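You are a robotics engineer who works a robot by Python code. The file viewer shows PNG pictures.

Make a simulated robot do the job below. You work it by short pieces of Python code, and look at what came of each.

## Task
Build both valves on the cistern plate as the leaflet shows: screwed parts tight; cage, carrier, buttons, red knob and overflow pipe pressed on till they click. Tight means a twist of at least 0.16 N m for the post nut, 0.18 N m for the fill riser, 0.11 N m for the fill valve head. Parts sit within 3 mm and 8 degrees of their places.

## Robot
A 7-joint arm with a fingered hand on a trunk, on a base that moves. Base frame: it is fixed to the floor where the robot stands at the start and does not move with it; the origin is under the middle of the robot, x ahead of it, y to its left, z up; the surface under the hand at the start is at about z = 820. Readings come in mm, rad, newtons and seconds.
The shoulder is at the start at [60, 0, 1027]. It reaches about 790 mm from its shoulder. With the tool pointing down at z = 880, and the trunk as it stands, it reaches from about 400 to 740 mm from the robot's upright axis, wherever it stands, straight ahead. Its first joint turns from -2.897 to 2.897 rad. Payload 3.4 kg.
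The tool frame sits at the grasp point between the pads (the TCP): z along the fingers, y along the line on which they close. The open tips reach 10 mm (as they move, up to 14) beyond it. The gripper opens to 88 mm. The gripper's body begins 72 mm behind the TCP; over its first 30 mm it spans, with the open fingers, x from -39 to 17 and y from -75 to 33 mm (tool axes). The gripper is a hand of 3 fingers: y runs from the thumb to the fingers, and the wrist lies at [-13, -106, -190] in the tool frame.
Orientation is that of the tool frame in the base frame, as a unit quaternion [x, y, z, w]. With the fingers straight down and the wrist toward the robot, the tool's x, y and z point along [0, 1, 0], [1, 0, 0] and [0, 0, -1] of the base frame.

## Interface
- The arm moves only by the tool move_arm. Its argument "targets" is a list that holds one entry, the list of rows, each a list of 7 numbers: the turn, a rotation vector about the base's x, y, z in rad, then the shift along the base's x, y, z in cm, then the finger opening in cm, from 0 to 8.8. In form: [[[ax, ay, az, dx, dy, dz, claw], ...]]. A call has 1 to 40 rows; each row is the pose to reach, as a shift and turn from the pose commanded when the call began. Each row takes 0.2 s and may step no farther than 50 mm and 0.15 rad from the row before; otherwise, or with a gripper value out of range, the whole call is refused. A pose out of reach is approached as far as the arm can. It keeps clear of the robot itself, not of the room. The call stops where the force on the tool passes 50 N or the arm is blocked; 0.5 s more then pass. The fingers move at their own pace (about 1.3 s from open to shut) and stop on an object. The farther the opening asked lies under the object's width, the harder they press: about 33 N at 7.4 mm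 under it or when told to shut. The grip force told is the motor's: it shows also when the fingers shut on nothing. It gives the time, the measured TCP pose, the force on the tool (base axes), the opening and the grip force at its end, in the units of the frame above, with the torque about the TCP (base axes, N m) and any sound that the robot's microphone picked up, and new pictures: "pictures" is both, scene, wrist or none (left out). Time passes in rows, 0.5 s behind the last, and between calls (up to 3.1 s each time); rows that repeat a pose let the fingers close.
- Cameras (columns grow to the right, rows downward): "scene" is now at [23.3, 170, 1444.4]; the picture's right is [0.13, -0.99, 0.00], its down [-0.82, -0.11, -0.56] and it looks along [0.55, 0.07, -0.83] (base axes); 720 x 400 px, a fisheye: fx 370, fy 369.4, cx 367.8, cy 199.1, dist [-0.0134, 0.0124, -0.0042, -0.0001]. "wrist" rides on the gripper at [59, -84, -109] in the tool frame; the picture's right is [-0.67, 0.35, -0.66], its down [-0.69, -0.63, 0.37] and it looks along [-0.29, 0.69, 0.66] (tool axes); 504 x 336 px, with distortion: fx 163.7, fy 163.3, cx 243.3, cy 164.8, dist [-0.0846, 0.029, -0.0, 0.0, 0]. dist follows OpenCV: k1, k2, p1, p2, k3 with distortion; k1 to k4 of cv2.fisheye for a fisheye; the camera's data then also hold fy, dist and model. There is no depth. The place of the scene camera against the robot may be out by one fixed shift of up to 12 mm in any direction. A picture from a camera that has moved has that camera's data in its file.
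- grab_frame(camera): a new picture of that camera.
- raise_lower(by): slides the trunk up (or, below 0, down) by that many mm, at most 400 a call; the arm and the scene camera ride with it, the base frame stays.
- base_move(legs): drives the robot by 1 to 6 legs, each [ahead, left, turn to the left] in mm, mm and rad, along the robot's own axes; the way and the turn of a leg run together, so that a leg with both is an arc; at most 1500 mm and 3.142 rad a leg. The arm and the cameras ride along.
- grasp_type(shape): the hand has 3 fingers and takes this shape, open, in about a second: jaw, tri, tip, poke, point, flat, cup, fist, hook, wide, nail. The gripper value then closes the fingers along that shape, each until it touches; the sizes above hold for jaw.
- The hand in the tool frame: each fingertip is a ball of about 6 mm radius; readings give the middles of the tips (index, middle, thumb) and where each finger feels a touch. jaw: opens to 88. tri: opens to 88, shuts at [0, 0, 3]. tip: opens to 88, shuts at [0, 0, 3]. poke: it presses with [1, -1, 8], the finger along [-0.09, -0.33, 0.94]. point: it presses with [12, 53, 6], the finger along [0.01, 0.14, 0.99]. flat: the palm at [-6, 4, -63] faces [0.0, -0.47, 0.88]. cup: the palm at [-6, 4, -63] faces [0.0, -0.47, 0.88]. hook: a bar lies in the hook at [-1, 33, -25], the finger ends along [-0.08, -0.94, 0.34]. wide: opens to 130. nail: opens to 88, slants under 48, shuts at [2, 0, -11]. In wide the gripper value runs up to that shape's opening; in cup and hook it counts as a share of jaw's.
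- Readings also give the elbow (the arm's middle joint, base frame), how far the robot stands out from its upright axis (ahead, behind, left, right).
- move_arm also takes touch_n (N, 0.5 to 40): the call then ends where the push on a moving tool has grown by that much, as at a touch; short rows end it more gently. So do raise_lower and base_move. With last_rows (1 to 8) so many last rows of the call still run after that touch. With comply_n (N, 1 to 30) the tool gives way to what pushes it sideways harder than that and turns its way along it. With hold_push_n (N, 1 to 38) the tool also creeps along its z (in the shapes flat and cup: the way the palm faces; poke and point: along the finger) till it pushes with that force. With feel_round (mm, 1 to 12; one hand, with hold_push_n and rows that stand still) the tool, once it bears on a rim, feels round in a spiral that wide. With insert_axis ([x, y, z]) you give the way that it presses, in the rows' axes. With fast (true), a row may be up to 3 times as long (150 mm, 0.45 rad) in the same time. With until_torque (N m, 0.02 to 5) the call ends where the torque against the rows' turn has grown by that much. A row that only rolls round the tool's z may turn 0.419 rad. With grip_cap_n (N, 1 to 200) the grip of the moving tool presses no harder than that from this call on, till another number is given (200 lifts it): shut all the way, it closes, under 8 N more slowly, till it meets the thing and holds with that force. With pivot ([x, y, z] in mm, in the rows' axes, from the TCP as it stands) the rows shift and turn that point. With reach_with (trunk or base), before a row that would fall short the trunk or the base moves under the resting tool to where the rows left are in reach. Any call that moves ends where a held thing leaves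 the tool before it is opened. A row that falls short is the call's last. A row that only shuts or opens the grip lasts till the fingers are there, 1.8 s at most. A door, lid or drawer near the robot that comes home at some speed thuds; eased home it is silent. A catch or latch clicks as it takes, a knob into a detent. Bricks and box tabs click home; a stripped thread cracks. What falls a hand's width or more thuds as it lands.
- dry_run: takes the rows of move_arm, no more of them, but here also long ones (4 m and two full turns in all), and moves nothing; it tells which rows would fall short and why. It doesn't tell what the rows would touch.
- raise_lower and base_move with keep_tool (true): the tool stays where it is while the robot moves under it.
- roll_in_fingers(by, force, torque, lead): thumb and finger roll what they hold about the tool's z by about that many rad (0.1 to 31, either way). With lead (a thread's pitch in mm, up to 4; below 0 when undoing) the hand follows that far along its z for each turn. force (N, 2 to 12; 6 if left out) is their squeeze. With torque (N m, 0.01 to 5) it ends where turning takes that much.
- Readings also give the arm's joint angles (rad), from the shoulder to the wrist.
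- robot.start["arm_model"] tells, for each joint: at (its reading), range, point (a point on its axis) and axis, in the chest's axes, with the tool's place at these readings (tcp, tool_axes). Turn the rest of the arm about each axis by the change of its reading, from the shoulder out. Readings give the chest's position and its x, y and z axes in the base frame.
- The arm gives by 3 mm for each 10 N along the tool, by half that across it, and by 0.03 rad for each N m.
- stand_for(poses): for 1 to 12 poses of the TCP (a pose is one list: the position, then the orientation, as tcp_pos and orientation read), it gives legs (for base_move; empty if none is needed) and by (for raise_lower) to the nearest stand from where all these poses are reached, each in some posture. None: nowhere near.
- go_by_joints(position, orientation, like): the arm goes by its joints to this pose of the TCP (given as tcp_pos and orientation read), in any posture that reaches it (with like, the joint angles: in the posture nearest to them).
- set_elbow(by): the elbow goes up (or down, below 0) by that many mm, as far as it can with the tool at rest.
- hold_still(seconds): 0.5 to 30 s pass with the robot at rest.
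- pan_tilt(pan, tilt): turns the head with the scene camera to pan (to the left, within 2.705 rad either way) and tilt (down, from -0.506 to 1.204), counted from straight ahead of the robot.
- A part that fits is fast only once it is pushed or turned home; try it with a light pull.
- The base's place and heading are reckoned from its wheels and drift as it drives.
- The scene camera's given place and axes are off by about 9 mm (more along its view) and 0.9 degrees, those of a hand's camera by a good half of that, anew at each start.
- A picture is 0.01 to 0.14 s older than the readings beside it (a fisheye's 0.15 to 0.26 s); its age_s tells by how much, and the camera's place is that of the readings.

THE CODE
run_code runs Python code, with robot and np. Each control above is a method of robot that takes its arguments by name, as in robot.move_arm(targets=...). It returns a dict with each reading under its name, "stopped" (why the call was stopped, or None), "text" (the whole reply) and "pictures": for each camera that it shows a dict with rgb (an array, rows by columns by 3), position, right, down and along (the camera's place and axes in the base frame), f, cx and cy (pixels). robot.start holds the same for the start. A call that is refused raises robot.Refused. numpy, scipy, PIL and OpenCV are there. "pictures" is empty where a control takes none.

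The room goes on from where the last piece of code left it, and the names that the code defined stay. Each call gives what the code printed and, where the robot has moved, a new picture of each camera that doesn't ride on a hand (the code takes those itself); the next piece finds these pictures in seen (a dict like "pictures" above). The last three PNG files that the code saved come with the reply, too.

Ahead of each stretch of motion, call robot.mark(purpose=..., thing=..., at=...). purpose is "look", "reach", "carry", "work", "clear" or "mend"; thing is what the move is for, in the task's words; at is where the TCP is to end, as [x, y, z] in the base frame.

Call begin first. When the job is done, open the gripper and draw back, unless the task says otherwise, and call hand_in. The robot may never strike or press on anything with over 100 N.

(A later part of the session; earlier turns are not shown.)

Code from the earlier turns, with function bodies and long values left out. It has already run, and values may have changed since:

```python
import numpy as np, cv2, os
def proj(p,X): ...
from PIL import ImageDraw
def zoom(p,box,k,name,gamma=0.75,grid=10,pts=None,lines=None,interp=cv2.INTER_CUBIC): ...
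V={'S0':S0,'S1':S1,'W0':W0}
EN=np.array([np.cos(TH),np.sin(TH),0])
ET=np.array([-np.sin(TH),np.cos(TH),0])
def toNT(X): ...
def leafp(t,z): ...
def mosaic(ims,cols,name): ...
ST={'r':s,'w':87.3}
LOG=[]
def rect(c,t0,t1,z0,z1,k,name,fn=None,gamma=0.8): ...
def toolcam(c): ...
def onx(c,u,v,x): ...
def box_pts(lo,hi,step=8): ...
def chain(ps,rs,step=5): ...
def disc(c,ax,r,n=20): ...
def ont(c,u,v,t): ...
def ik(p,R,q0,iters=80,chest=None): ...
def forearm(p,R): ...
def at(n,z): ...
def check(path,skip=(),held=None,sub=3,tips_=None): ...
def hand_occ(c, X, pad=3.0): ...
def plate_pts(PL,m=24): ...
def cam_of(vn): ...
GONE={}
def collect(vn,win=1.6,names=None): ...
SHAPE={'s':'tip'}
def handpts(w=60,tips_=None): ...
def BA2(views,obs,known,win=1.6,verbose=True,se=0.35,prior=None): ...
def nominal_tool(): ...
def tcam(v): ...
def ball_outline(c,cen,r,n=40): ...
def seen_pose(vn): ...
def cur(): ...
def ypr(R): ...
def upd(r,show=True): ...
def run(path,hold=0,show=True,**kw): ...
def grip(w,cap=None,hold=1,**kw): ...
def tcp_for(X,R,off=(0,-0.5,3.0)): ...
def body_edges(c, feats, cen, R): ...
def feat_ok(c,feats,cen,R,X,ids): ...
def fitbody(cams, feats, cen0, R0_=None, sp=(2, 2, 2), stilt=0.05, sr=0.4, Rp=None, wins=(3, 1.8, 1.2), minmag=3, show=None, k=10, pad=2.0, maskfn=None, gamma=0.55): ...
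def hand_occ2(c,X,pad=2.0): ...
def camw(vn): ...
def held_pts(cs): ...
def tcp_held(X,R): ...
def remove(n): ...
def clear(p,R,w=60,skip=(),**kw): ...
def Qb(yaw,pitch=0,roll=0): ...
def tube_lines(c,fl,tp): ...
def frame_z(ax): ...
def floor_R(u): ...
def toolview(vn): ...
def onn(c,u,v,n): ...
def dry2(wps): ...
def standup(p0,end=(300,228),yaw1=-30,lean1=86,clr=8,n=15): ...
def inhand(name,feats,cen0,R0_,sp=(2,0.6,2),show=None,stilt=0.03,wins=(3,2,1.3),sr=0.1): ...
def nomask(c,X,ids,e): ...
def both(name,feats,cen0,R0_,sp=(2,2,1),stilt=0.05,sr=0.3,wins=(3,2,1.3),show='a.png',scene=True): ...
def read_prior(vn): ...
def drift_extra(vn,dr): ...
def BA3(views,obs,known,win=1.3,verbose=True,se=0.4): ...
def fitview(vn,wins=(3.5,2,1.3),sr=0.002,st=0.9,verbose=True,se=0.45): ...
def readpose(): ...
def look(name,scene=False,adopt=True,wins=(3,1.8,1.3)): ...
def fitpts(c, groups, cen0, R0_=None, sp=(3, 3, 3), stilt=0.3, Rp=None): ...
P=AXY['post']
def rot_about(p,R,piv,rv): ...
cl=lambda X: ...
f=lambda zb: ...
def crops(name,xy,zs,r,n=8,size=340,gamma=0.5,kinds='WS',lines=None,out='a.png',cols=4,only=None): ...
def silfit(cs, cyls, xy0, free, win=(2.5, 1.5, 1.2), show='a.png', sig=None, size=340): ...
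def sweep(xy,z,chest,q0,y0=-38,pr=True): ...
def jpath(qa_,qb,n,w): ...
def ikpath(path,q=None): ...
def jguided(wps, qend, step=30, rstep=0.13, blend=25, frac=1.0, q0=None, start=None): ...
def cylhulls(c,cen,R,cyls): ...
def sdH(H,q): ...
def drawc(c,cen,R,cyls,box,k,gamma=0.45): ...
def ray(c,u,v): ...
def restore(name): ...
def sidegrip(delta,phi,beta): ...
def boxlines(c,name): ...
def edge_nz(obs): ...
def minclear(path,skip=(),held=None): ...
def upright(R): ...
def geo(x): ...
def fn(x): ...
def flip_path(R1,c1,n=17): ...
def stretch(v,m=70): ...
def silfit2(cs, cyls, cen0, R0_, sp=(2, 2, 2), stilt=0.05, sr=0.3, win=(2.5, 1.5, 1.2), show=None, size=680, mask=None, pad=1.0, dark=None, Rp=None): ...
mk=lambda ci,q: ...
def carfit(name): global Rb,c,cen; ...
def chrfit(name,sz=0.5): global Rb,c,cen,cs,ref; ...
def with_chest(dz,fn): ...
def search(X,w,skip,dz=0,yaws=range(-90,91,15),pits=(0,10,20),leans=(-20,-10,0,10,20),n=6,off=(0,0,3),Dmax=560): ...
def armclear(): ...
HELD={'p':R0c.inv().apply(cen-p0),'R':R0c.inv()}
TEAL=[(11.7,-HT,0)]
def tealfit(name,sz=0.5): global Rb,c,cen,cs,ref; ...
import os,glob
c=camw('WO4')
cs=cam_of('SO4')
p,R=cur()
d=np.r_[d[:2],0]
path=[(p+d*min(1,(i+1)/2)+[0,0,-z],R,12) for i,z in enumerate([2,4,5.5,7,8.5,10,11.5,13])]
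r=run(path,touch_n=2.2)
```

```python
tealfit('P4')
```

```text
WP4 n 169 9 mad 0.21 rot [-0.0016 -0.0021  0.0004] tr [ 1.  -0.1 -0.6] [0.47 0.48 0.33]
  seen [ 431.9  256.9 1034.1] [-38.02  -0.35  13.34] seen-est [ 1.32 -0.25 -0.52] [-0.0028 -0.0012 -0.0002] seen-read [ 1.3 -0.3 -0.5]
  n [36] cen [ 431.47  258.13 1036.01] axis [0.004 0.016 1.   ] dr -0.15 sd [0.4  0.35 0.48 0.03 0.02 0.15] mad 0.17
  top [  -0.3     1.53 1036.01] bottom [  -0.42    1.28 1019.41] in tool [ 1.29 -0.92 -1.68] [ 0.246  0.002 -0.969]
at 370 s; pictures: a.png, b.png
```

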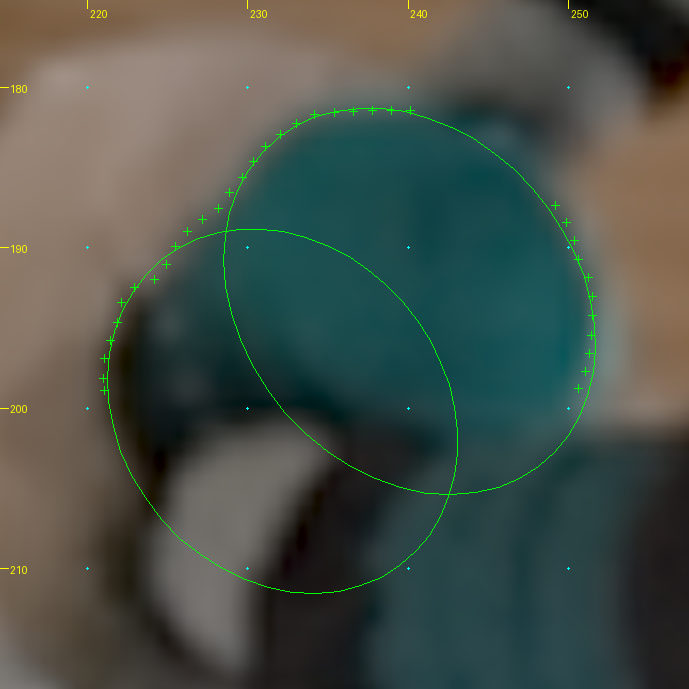

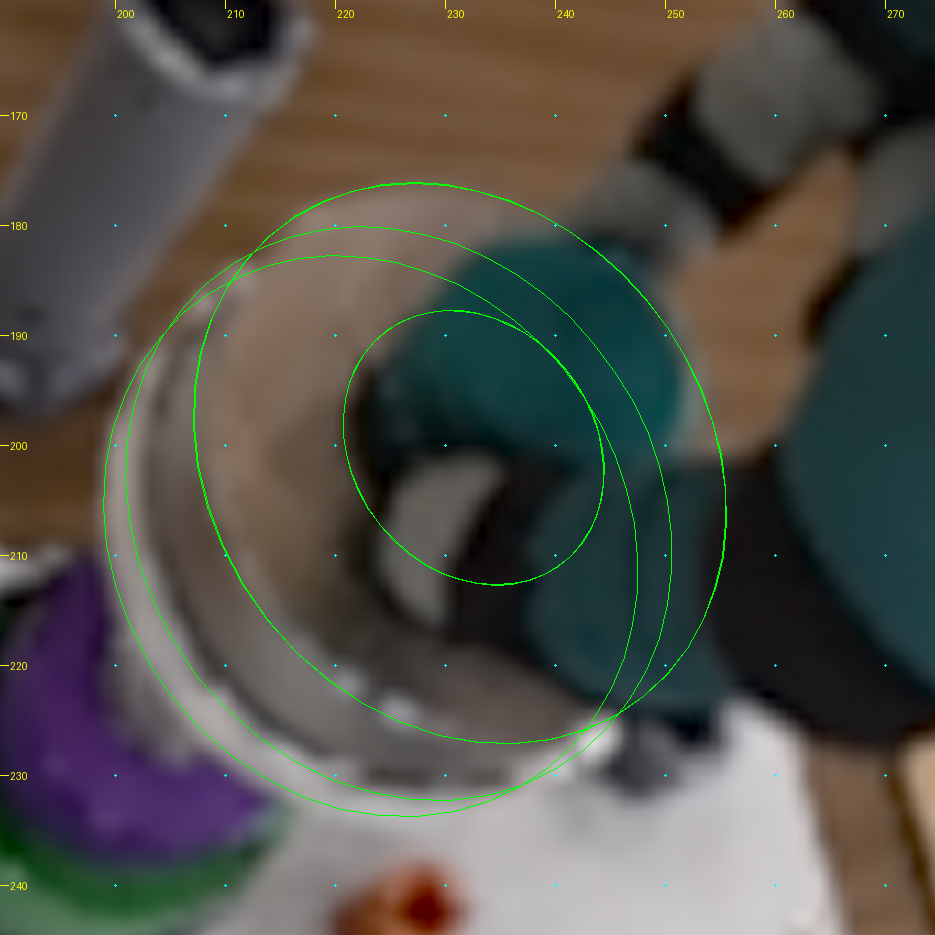

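```python
p,R=cur()
d=np.r_[(EN*0.2+ET*(-1.5))[:2],0]
robot.mark(purpose='work',thing='teal button',at=list(p+d+[0,0,-9]))
path=[(p+d*min(1,(i+1)/1.5)+[0,0,-z],R,12) for i,z in enumerate([0.5,2,3.5,5,6.5,8,9.5])]
r=run(path,touch_n=3.0)
tealfit('Q4')
```

```text
t 372.0 stop: stopped in row 5: the force on the tool changed by as much as was asked; the commanded pose now lies on the row's line, as far along as the tool got | tcp [ 432.11542556  256.10187517 1031.6       ] ypr [-38.07  -0.19  13.19] F [-0.2, 1.0, 1.3] T [0.0, 0.03, 0.04] w 18.1 g 2.5
   > touch: [[-0.7, 11.9, 3.8], -, [1.2, -12.6, 2.8]]
   > joints allow a turn about the tool's z of: [0.0, -0.698]
   > stopped in row 5: the force on the tool changed by as much as was asked; the commanded pose now lies on the row's line, as far along as the tool got
   q [0.956, -0.459, 1.655, 2.121, -0.161, 0.555, 1.443] chest z 1112.2 tips [[-0.2, 15.2, 4.1], [-7.6, -2.7, -44.2], [0.9, -18.0, 3.4]]
  WQ4 n 172 9 mad 0.22 rot [ 0.0006 -0.0015 -0.0001] tr [0.3 0.5 0.6] [0.47 0.47 0.32]
  seen [ 431.9  255.7 1032.7] [-38.06  -0.26  13.29] seen-est [-0.19 -0.35  1.06] [ 0.001  -0.0019  0.0002] seen-read [-0.2 -0.4  1.1]
  n [36] cen [ 431.57  257.07 1034.61] axis [-0.015 -0.002  1.   ] dr -0.06 sd [0.37 0.35 0.48 0.03 0.02 0.13] mad 0.17
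  top [  -0.43    0.48 1034.61] bottom [  -0.18    0.45 1018.01] in tool [ 1.47 -0.87 -1.66] [ 0.222 -0.008 -0.975]
at 372 s; pictures: scene, a.png, b.png
```

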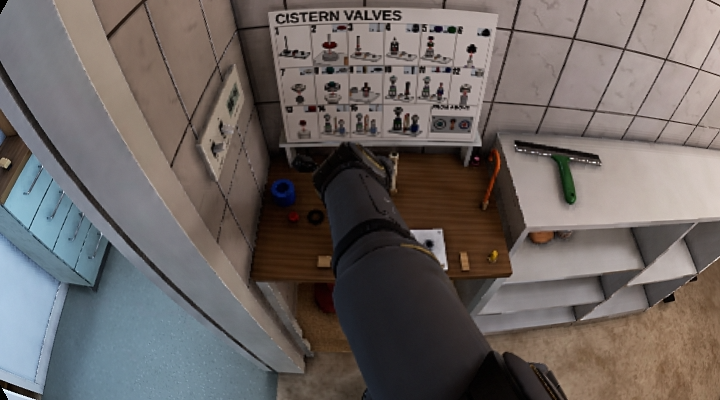

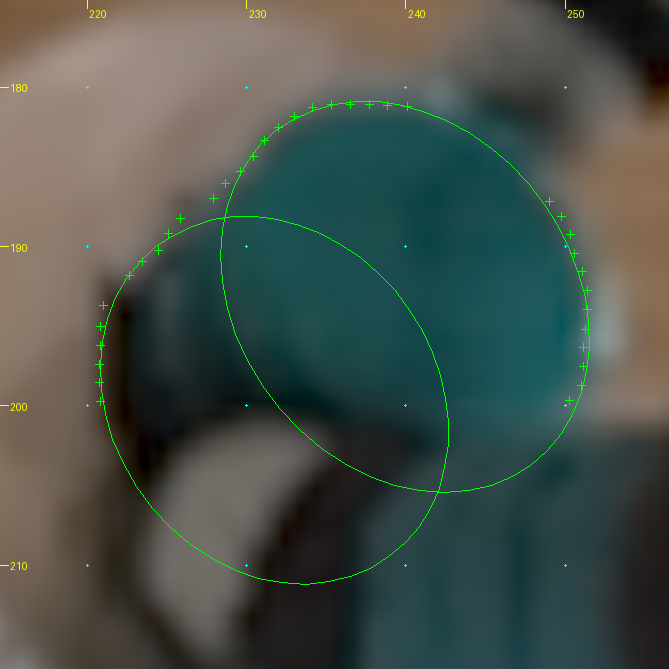

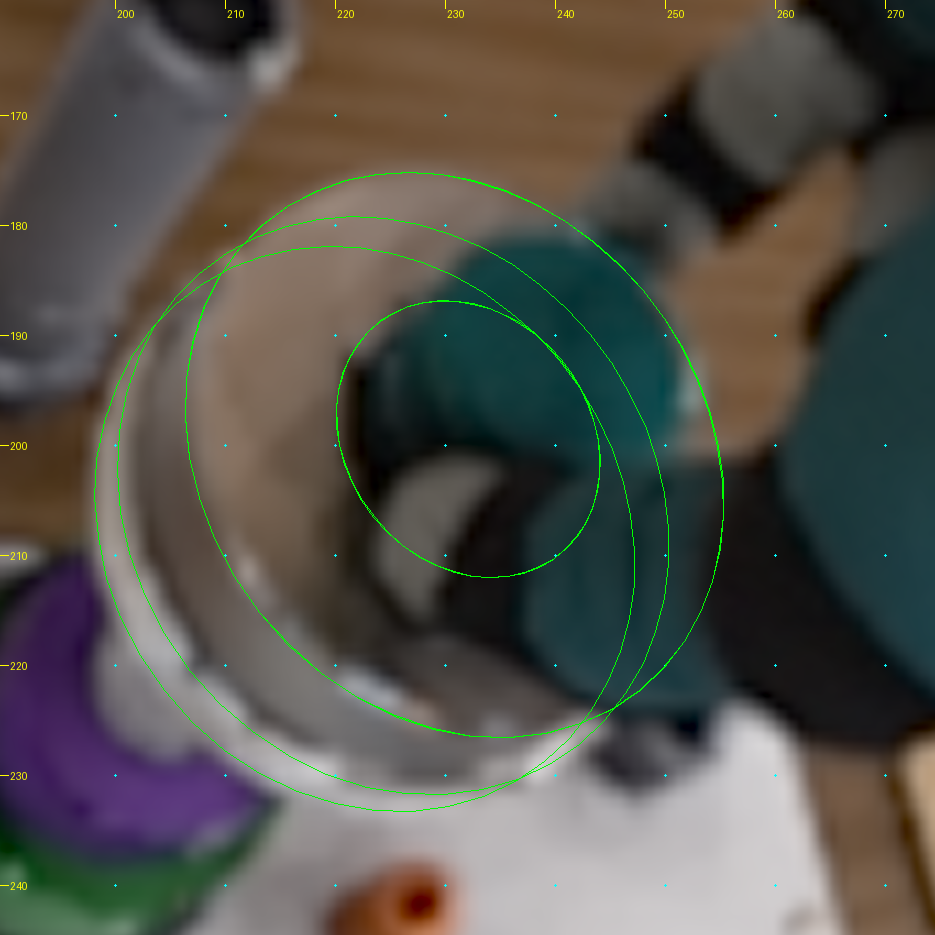

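```python
p,R=cur()
d=np.r_[(EN*0.2+ET*(0.2))[:2],0]
robot.mark(purpose='work',thing='teal button',at=list(p+d+[0,0,-8]))
path=[(p+d,R,11),(p+d,R,11)]+[(p+d+[0,0,-z],R,11) for z in [1.5,3,4.5,6,7.5,9,10.5,12,13.5]]
r=run(path,touch_n=14,grip_cap_n=22)
tealfit('R4')
```

```text
t 374.4 stop: stopped in row 9: the force on the tool changed by as much as was asked; the commanded pose now lies on the row's line, as far along as the tool got | tcp [ 431.91542556  255.80187517 1032.5       ] ypr [-38.02  -0.28  13.55] F [-1.4, 1.0, 4.7] T [-0.02, -0.02, 0.02] w 16.5 g 22.0
   > touch: [[-0.8, 10.6, 2.0], -, [0.3, -12.4, 2.1]]
   > joints allow a turn about the tool's z of: [0.0, -0.698]
   > stopped in row 9: the force on the tool changed by as much as was asked; the commanded pose now lies on the row's line, as far along as the tool got
   q [0.969, -0.442, 1.674, 2.121, -0.199, 0.552, 1.478] chest z 1111.6 tips [[-0.1, 14.5, 2.9], [-8.0, -1.9, -49.1], [0.5, -16.1, 2.7]]
  WR4 n 172 9 mad 0.21 rot [-0.0001 -0.0001 -0.0007] tr [0.7 0.9 0. ] [0.47 0.47 0.32]
  seen [ 432.2  256.1 1031.6] [-38.12  -0.28  13.54] seen-est [ 0.29  0.29 -0.88] [-0.0002  0.0001 -0.0018] seen-read [ 0.3  0.3 -0.9]
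  n [37] cen [ 432.2   256.9  1033.54] axis [-0.095 -0.024  0.995] dr -0.12 sd [0.41 0.38 0.48 0.03 0.03 0.14] mad 0.24
  top [   0.14    0.17 1033.54] bottom [   1.77    0.21 1017.02] in tool [ 1.15 -0.34 -1.69] [ 0.172 -0.071 -0.982]
at 374 s; pictures: scene, a.png, b.png
```

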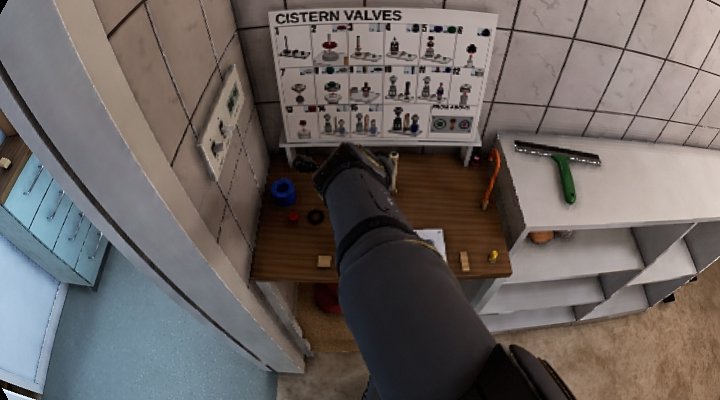

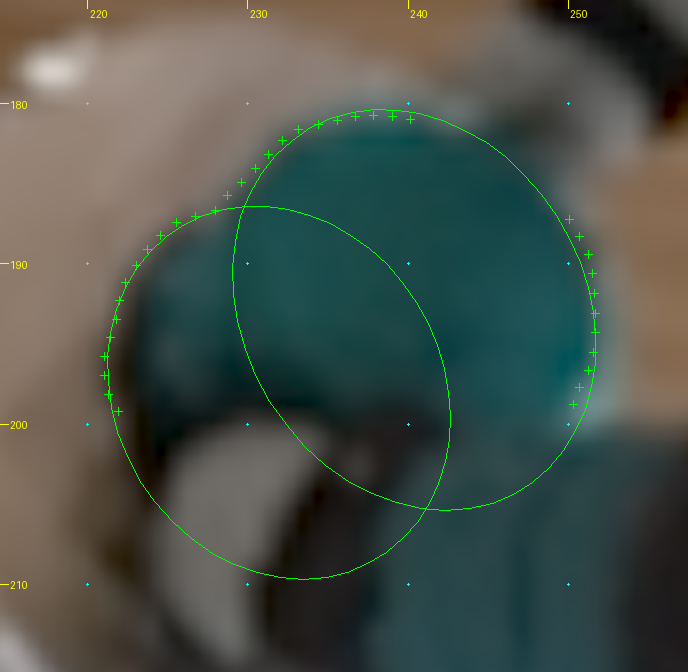

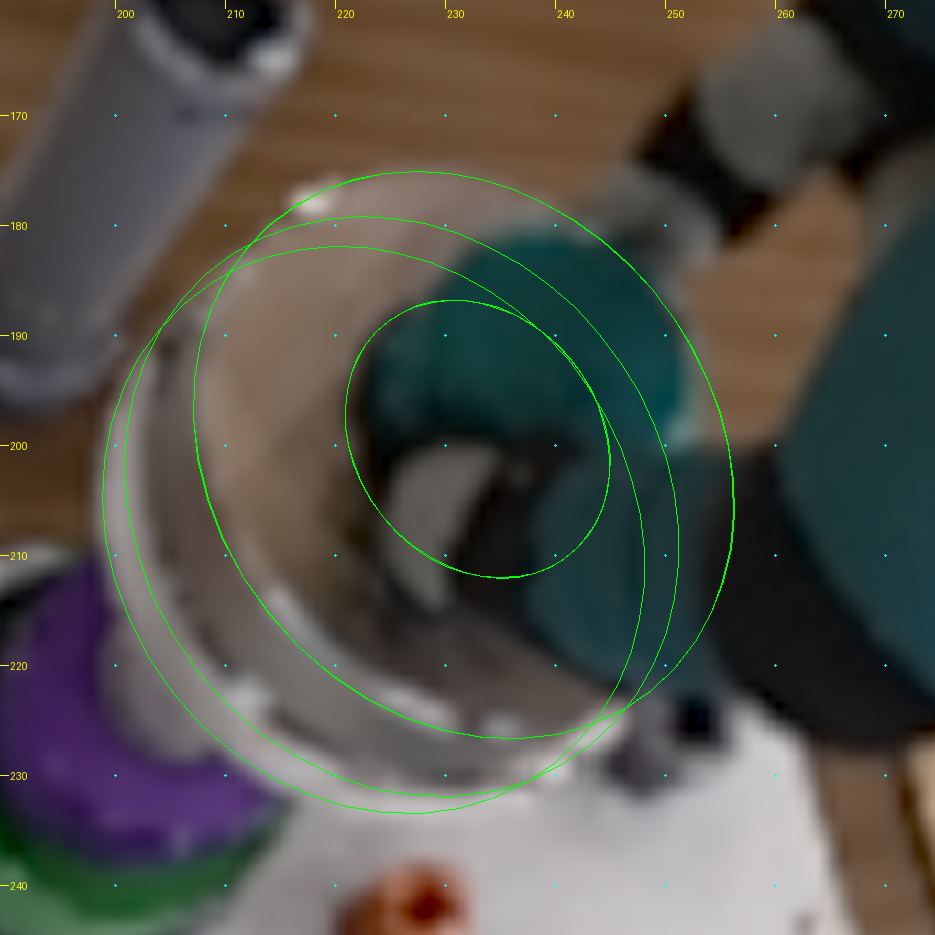

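```python
print(crops('xx',P,(998,1025),30,n=12,size=400,gamma=0.6,only=['WC4','WD4','WE4','WF4','WG4','WH4','WI4','WJ4','WN4','WO4','WP4','WQ4','WR4'],out='a.png'))
for k in ['WB4','WC4','WD4','WE4','WF4','WG4','WH4','WI4','WJ4','WK4','WL4','WM4','WN4']:
    print(k,V[k]['state']['clock'],V[k]['state']['tcp_pos'],V[k]['state']['width'],sorted(GONE.get(k,())))
```

```text
['WC4', 'WD4', 'WH4', 'WI4', 'WO4', 'WP4', 'WQ4', 'WR4']
WB4 329.1 [431.7, 257.8, 1011.0] 49.1 ['cage', 'carrier', 'ftube', 'green', 'nut', 'purple', 'seal', 'seat_o', 'wtube']
WC4 331.3 [431.2, 257.9, 1010.8] 49.0 ['cage', 'carrier', 'ftube', 'green', 'nut', 'purple', 'seal', 'seat_o', 'wtube']
WD4 334.1 [430.9, 259.2, 1004.4] 46.5 ['cage', 'carrier', 'ftube', 'green', 'nut', 'purple', 'seal', 'seat_o', 'wtube']
WE4 340.1 [542.7, 2.7, 860.4] 66.7 ['cage', 'carrier', 'ftube', 'green', 'nut', 'purple', 'seal', 'seat_o', 'wtube']
WF4 341.4 [543.3, 1.8, 831.2] 65.3 ['cage', 'carrier', 'ftube', 'green', 'nut', 'purple', 'seal', 'seat_o', 'wtube']
WG4 343.8 [544.2, 1.4, 847.9] 45.4 []
WH4 347.7 [429.6, 256.4, 1026.3] 45.6 ['cage', 'carrier', 'chrome', 'ftube', 'green', 'nut', 'purple', 'seal', 'seat_o', 'wtube']
WI4 349.6 [432.8, 257.1, 1017.2] 45.6 ['cage', 'carrier', 'chrome', 'ftube', 'green', 'nut', 'purple', 'seal', 'seat_o', 'wtube']
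WJ4 361.1 [574.1, 336.6, 866.2] 37.7 ['cage', 'carrier', 'chrome', 'ftube', 'green', 'nut', 'purple', 'seal', 'seat_o', 'wtube']
WK4 362.3 [581.8, 338.2, 838.5] 35.6 ['cage', 'carrier', 'chrome', 'ftube', 'green', 'nut', 'purple', 'seal', 'seat_o', 'wtube']
WL4 363.0 [582.3, 338.5, 835.7] 35.6 ['cage', 'carrier', 'chrome', 'ftube', 'green', 'nut', 'purple', 'seal', 'seat_o', 'wtube']
WM4 364.2 [582.2, 338.8, 835.8] 18.2 []
WN4 365.5 [578.9, 338.9, 850.4] 17.8 []
at 374 s; pictures: a.png
```

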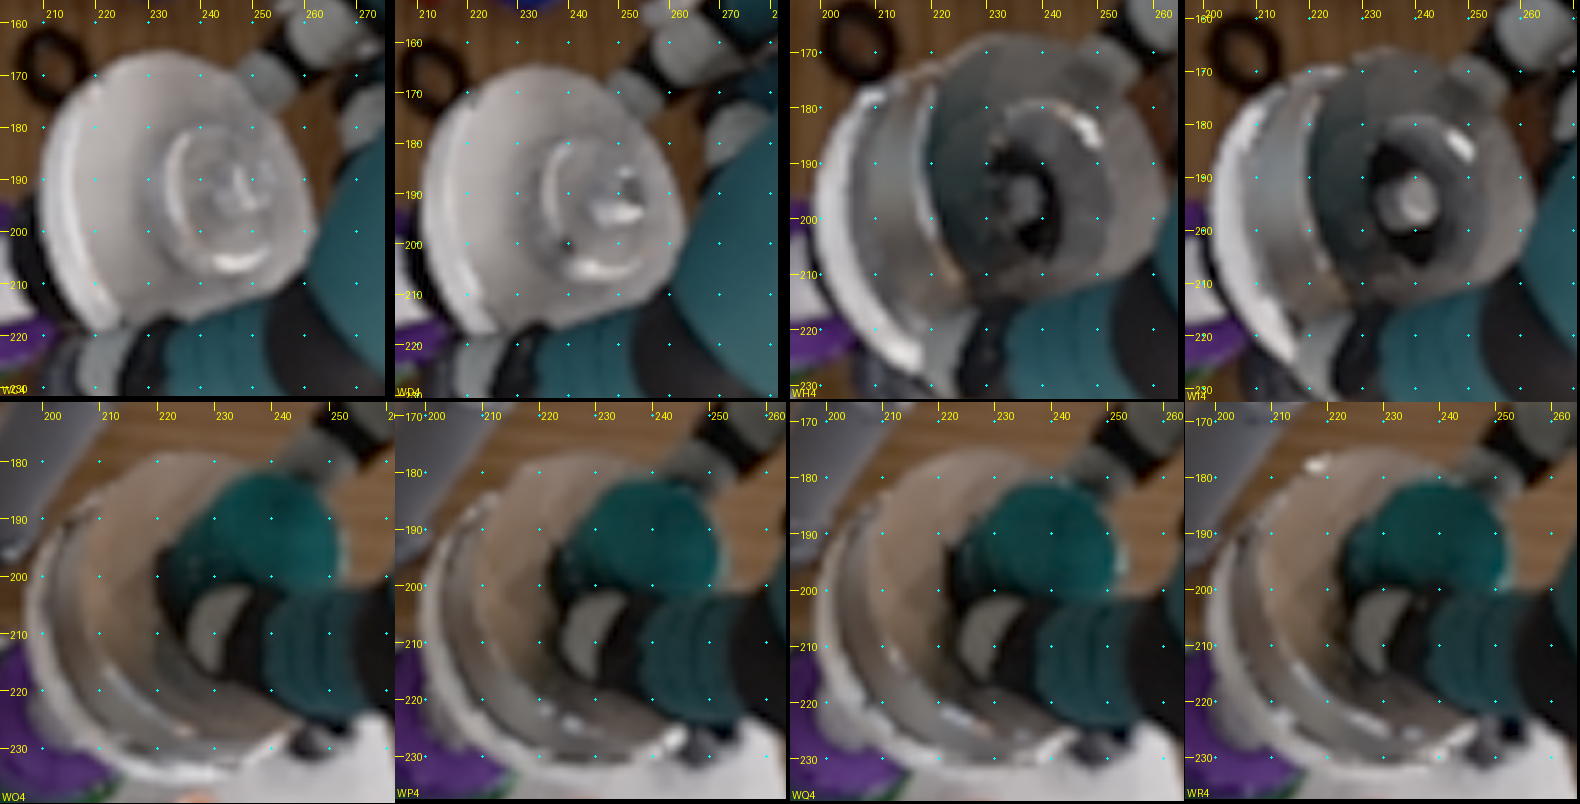

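```python
print(TEAL)
ims=[]
for vn in ['WJ4','WK4','WL4','WM4','WN4','WO4','WP4','WQ4','WR4']:
    c=cam_of(vn)
    if vn=='WJ4':
        uv=proj(c,np.array([[582,338.5,828.]]))[0]; box=(uv[0]-22,uv[1]-22,uv[0]+22,uv[1]+22)
    else: box=(214,174,258,218)
    im=zoom(c,box,10,None,gamma=0.5,grid=0); ImageDraw.Draw(im).text((2,2),vn,fill=(255,255,0)); ims.append(im)
mosaic(ims,3,'a.png')
# leaflet views
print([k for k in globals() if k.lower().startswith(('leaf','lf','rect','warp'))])
zoom(cam_of('SO4'),(265,20,500,145),6,'b.png',gamma=0.9,grid=0)
```

```text
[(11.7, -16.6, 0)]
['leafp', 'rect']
at 374 s; pictures: a.png, b.png
```

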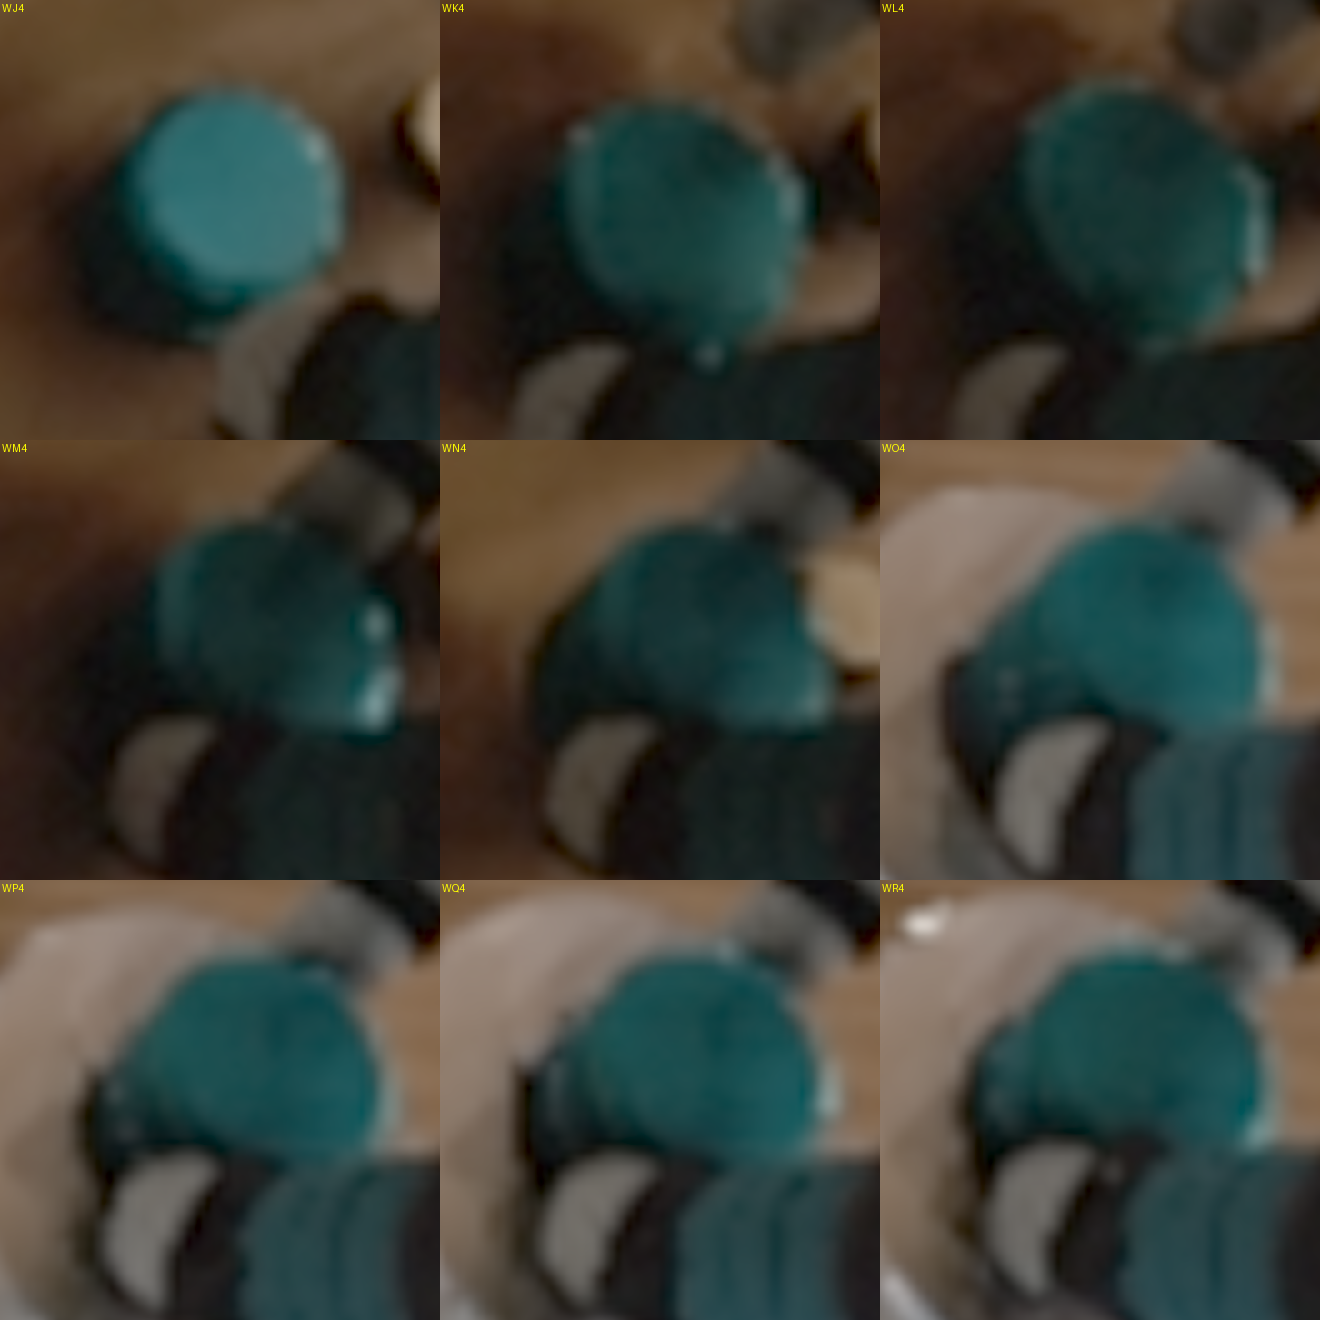

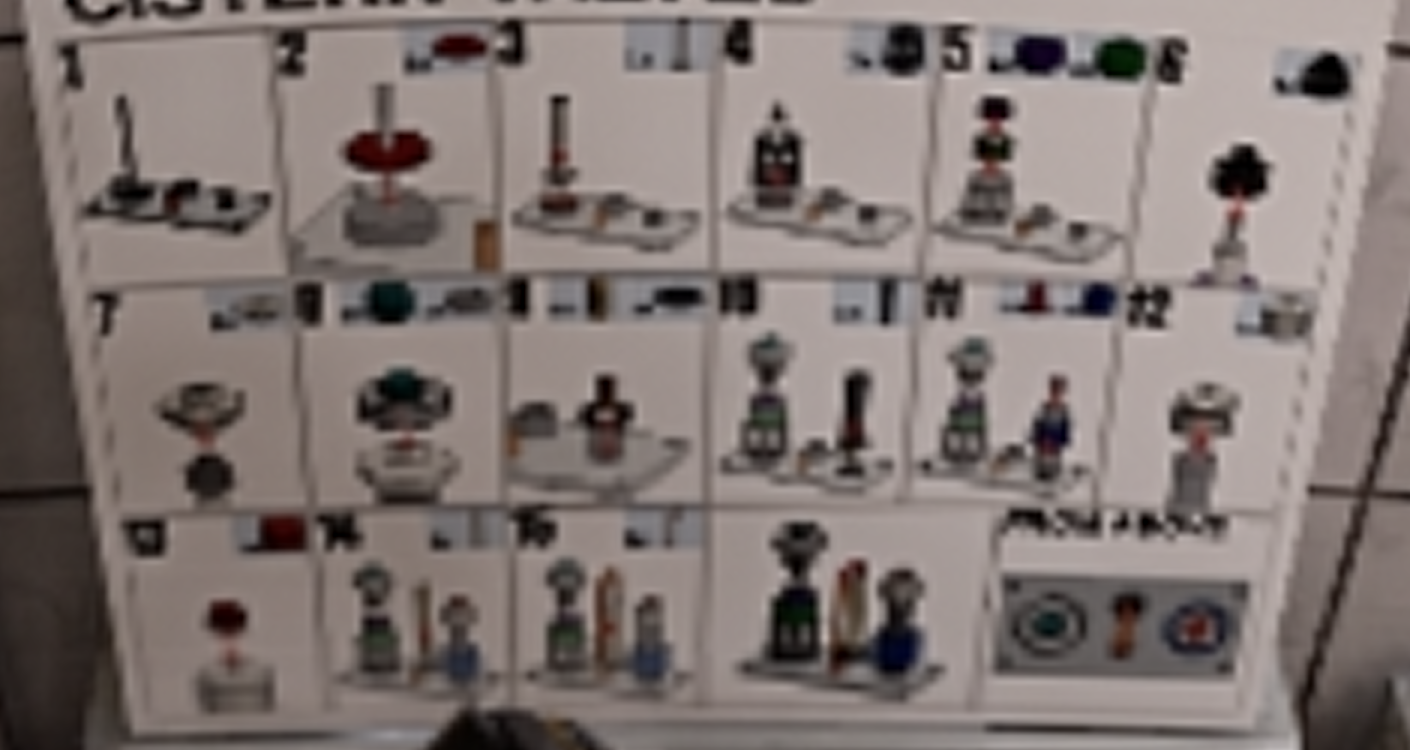

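```python
cs=cam_of('SO4')
rect(cs,-110,346,955,1290,2.5,'a.png')
# find t,z of step 8
L=[]
for vn in V:
    try: c=cam_of(vn)
    except Exception: continue
    X=np.array([leafp(t,z) for t,z in [(262,1030),(190,1030),(190,1115),(262,1115)]])
    d=(X-c['position'])@c['along']
    if d.min()<20 or (d/np.linalg.norm(X-c['position'],axis=1)).min()<0.45: continue
    uv=proj(c,X)
    if uv.min()<0 or uv[:,0].max()>c['rgb'].shape[1] or uv[:,1].max()>c['rgb'].shape[0]: continue
    L.append((cv2.contourArea(uv.astype(np.float32)),vn))
L.sort(reverse=True); print(L[:12])
mosaic([rect(cam_of(vn),170,280,1020,1130,3.5,None) for a,vn in L[:12]],4,'b.png')
```

```text
[(3431.2033481574617, 'WB'), (2763.309543759562, 'WU3'), (2724.78269088082, 'WT3'), (2690.3280497420783, 'WC'), (2657.9261880881386, 'WS3'), (2458.7097551242914, 'WR3'), (2425.0826719879988, 'WJ2'), (2377.3872487795306, 'WD4'), (2284.8471223057713, 'WC4'), (2282.987153829774, 'WB4'), (2272.065400760621, 'WA4'), (2260.1735042179935, 'WZ3')]
at 374 s; pictures: a.png, b.png
```

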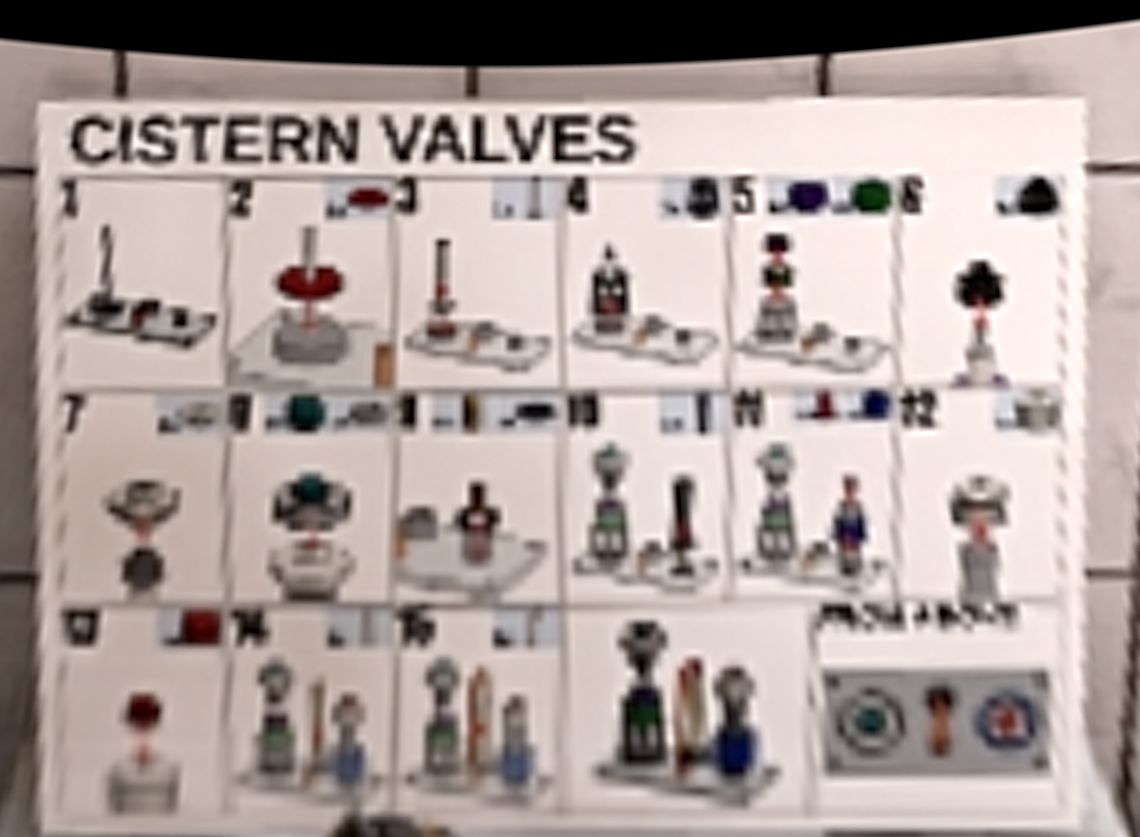

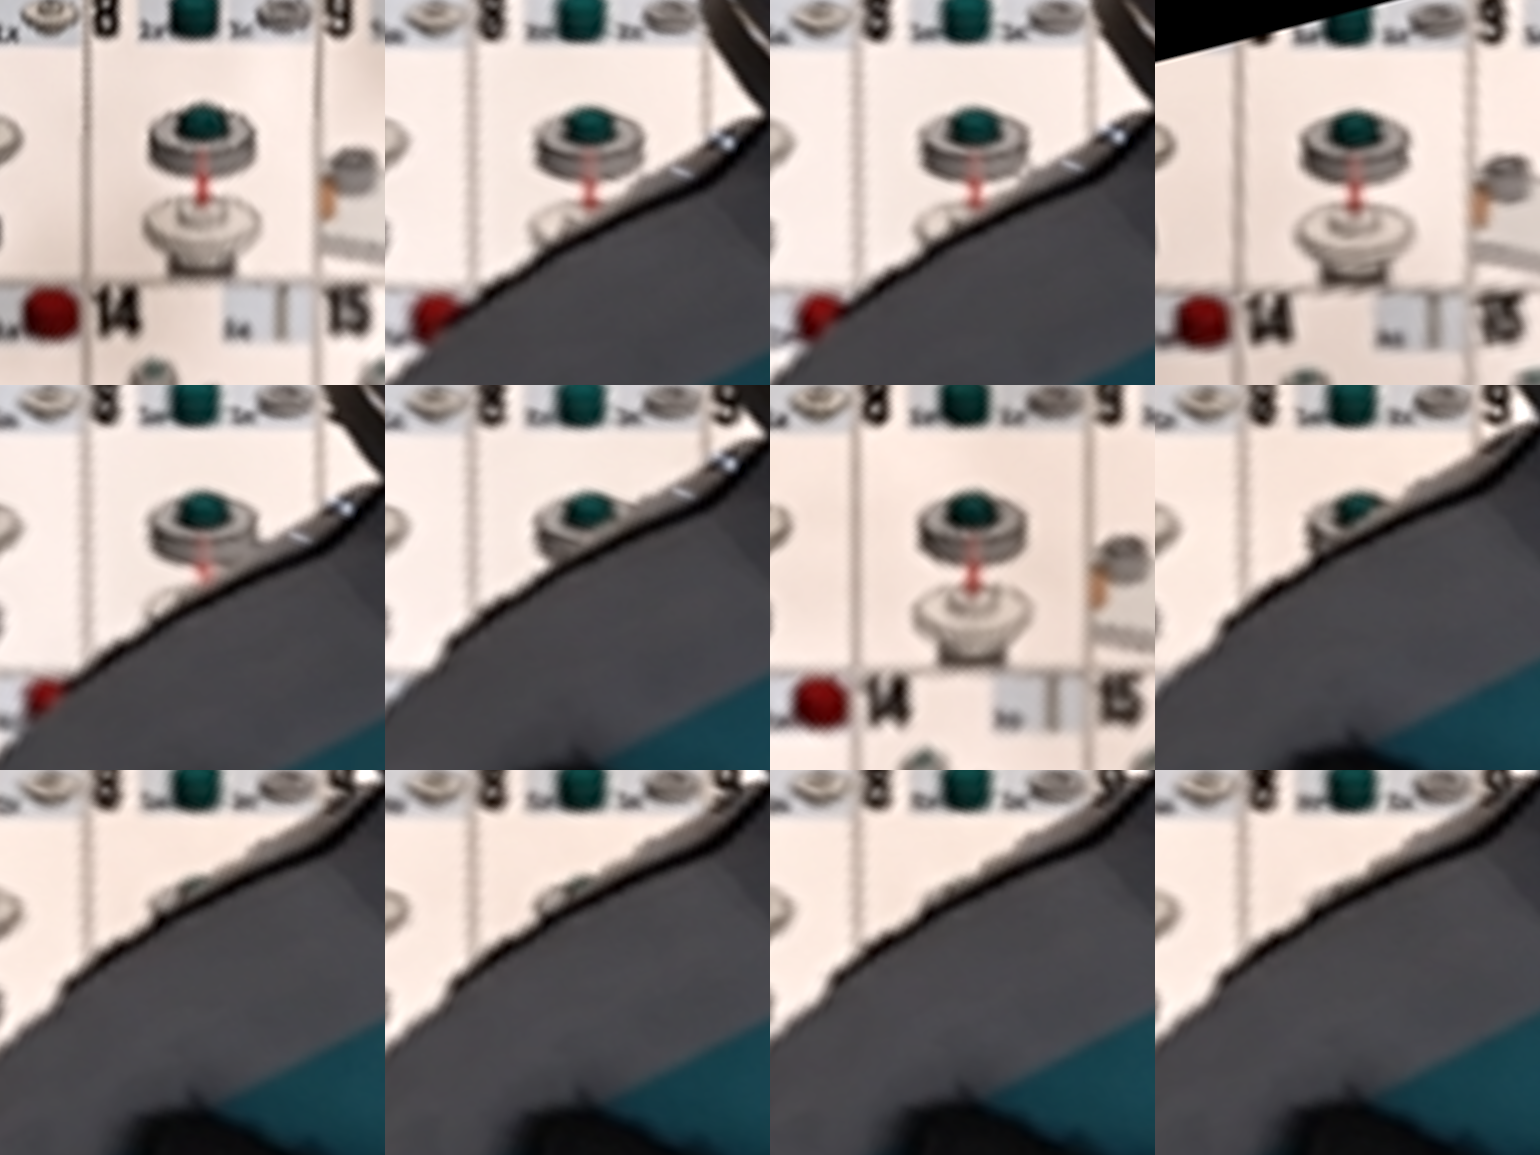

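```python
for r_ in LOG:
    if r_.get('clock',0)>=322:
        h=[l for l in r_['text'].split('\n') if 'heard' in l]
        print(r_['clock'],r_['tcp_pos'],'F',r_['ft_force'],'T',r_['wrist_torque'],'w',r_['width'],'g',r_['grasp_force'],str(r_['stopped'])[:18],h,r_.get('touch'))
```

```text
323.8 [431.4, 256.5, 1020.4] F [0.1, -0.3, 0.1] T [-0.01, -0.03, 0.0] w 51.3 g 3.1 None [] [[0.3, 27.9, 2.9], None, [-1.0, -29.4, 2.1]]
325.3 [432.4, 258.8, 1013.7] F [-0.7, -0.7, -0.8] T [-0.01, -0.02, 0.01] w 51.0 g 2.8 stopped in row 5:  [] [[0.2, 26.3, 3.8], None, [-1.0, -30.6, 2.5]]
326.8 [432.9, 258.3, 1012.7] F [-0.5, -1.7, 0.6] T [-0.06, 0.01, -0.01] w 50.7 g 2.8 stopped in row 5:  [] [[-0.6, 24.8, 3.3], None, [-1.3, -29.7, 2.2]]
327.4 [433.0, 258.3, 1012.8] F [-0.8, -2.0, 0.4] T [-0.02, 0.02, -0.02] w 50.7 g 3.0 None [] [[0.6, 24.5, 3.0], None, [-0.6, -29.9, 2.5]]
329.1 [431.7, 257.8, 1011.0] F [1.3, 0.2, 1.7] T [0.0, 0.02, 0.01] w 49.1 g 9.8 stopped in row 6:  [] [[-0.3, 25.5, 2.7], None, [-0.8, -30.0, 1.8]]
331.3 [431.2, 257.9, 1010.8] F [0.2, -2.1, 2.7] T [-0.02, -0.01, 0.04] w 49.0 g 9.8 stopped in row 8:  [] [[0.6, 25.6, 3.2], None, [-0.9, -29.1, 2.0]]
334.1 [430.9, 259.2, 1004.4] F [0.0, -0.5, 13.0] T [-0.02, -0.02, -0.02] w 46.5 g 18.9 None ['heard: snap'] [[0.4, 25.7, 3.3], None, [-0.8, -28.1, 2.1]]
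335.0 [431.6, 257.5, 1005.1] F [-0.1, -0.3, 2.9] T [0.01, 0.01, -0.04] w 45.9 g 17.3 None [] [[0.1, 25.3, 3.2], None, [-1.1, -28.6, 2.3]]
336.1 [430.6, 257.0, 1005.1] F [-0.6, 0.1, -2.3] T [0.0, -0.01, 0.01] w 46.1 g 18.7 None [] [[-0.7, 25.6, 3.2], None, [-0.7, -28.7, 3.5]]
340.1 [542.7, 2.7, 860.4] F [0.8, 0.1, -0.1] T [0.0, -0.02, 0.02] w 66.7 g 0.2 None [] None
341.4 [543.3, 1.8, 831.2] F [-0.2, -0.2, 0.6] T [0.02, 0.03, 0.05] w 65.3 g 0.2 None [] None
342.7 [543.5, 1.7, 831.0] F [0.2, -0.3, -0.6] T [0.03, -0.03, -0.02] w 45.9 g 3.2 None [] [[0.3, 22.7, 2.8], None, [1.4, -26.8, 3.3]]
343.8 [544.2, 1.4, 847.9] F [0.2, 0.6, 0.3] T [0.03, -0.03, -0.02] w 45.4 g 3.5 None [] [[-1.1, 23.6, 2.7], None, [0.5, -26.2, 3.7]]
347.7 [429.6, 256.4, 1026.3] F [-0.2, -0.4, -1.2] T [0.03, -0.01, -0.02] w 45.6 g 3.3 None [] [[-0.2, 23.0, 4.0], None, [0.6, -26.4, 3.9]]
349.6 [432.8, 257.1, 1017.2] F [0.7, 0.1, 1.6] T [-0.01, 0.0, 0.02] w 45.6 g 3.4 stopped in row 7:  [] [[0.4, 22.5, 4.1], None, [0.4, -27.6, 3.2]]
351.7 [433.0, 257.6, 1014.8] F [-0.5, -0.6, 11.2] T [-0.01, 0.04, -0.04] w 40.3 g 19.8 None ['heard: snap'] [[0.2, 23.5, 3.7], None, [0.1, -27.0, 1.2]]
353.0 [431.6, 257.4, 1017.9] F [2.5, 0.0, -4.9] T [0.04, -0.06, -0.04] w 39.7 g 16.8 None [] [[1.3, 22.9, 3.4], None, [0.2, -27.4, 1.9]]
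355.2 [431.1, 257.4, 1018.3] F [-0.6, -0.2, 0.0] T [-0.01, -0.03, 0.01] w 61.6 g 0.0 None [] None
356.9 [431.3, 258.1, 1101.5] F [0.2, -0.8, -0.8] T [0.03, -0.01, 0.0] w 61.4 g 0.1 None [] None
361.1 [574.1, 336.6, 866.2] F [0.2, 0.1, 0.0] T [0.03, -0.01, -0.04] w 37.7 g 0.1 None [] None
362.3 [581.8, 338.2, 838.5] F [-0.7, 0.4, -0.4] T [-0.01, 0.01, -0.03] w 35.6 g 0.0 None [] None
363.0 [582.3, 338.5, 835.7] F [-0.6, 0.7, 0.5] T [0.0, 0.01, 0.0] w 35.6 g 0.0 None [] None
364.2 [582.2, 338.8, 835.8] F [0.9, 0.1, -0.3] T [-0.01, 0.05, -0.03] w 18.2 g 2.0 None [] [[-0.1, 12.4, 3.8], None, [-0.4, -12.3, 2.3]]
365.5 [578.9, 338.9, 850.4] F [0.3, -0.2, -0.2] T [0.01, -0.02, -0.03] w 17.8 g 2.3 None [] [[0.4, 11.7, 4.9], None, [0.5, -11.4, 2.2]]
369.1 [431.4, 254.7, 1038.7] F [0.1, 0.1, 0.3] T [-0.01, 0.03, 0.0] w 17.5 g 2.8 None [] [[0.1, 11.9, 4.1], None, [-1.2, -12.0, 3.6]]
370.5 [429.6, 256.5, 1034.6] F [-0.5, -1.1, 0.0] T [-0.02, 0.0, 0.04] w 17.8 g 2.4 stopped in row 5:  [] [[0.8, 12.2, 3.8], None, [0.0, -11.9, 3.1]]
372.0 [431.1, 255.4, 1031.6] F [-0.2, 1.0, 1.3] T [0.0, 0.03, 0.04] w 18.1 g 2.5 stopped in row 5:  [] [[-0.7, 11.9, 3.8], None, [1.2, -12.6, 2.8]]
374.4 [430.9, 255.1, 1032.5] F [-1.4, 1.0, 4.7] T [-0.02, -0.02, 0.02] w 16.5 g 22.0 stopped in row 9:  [] [[-0.8, 10.6, 2.0], None, [0.3, -12.4, 2.1]]
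at 374 s; pictures: none, as the robot has not moved
```

```python
ims=[]
for vn in ['WN4','WO4','WP4','WQ4','WR4']:
    c=cam_of(vn); rgb=np.asarray(c['rgb'],float)
    T=(rgb[...,1]+rgb[...,2])/2-rgb[...,0]; S=rgb.sum(2)/3
    e=np.clip(128+T*6,0,255); e2=np.clip(128+200*T/(S+5),0,255)
    for im_ in (np.clip(rgb*3.2,0,255),np.dstack([e2]*3)):
        im=zoom(im_,(214,176,256,216),8,None,gamma=0.8,grid=5); ImageDraw.Draw(im).text((2,im.height-12),vn,fill=(255,0,0)); ims.append(im)
mosaic(ims[0::2]+ims[1::2],5,'a.png')
mosaic([rect(cam_of(vn),180,270,1100,1150,7,None,gamma=0.5) for vn in ['WB','WU3','WT3','WS3','WJ2','WD4']],2,'b.png')
```

```text
at 374 s; pictures: a.png, b.png
```

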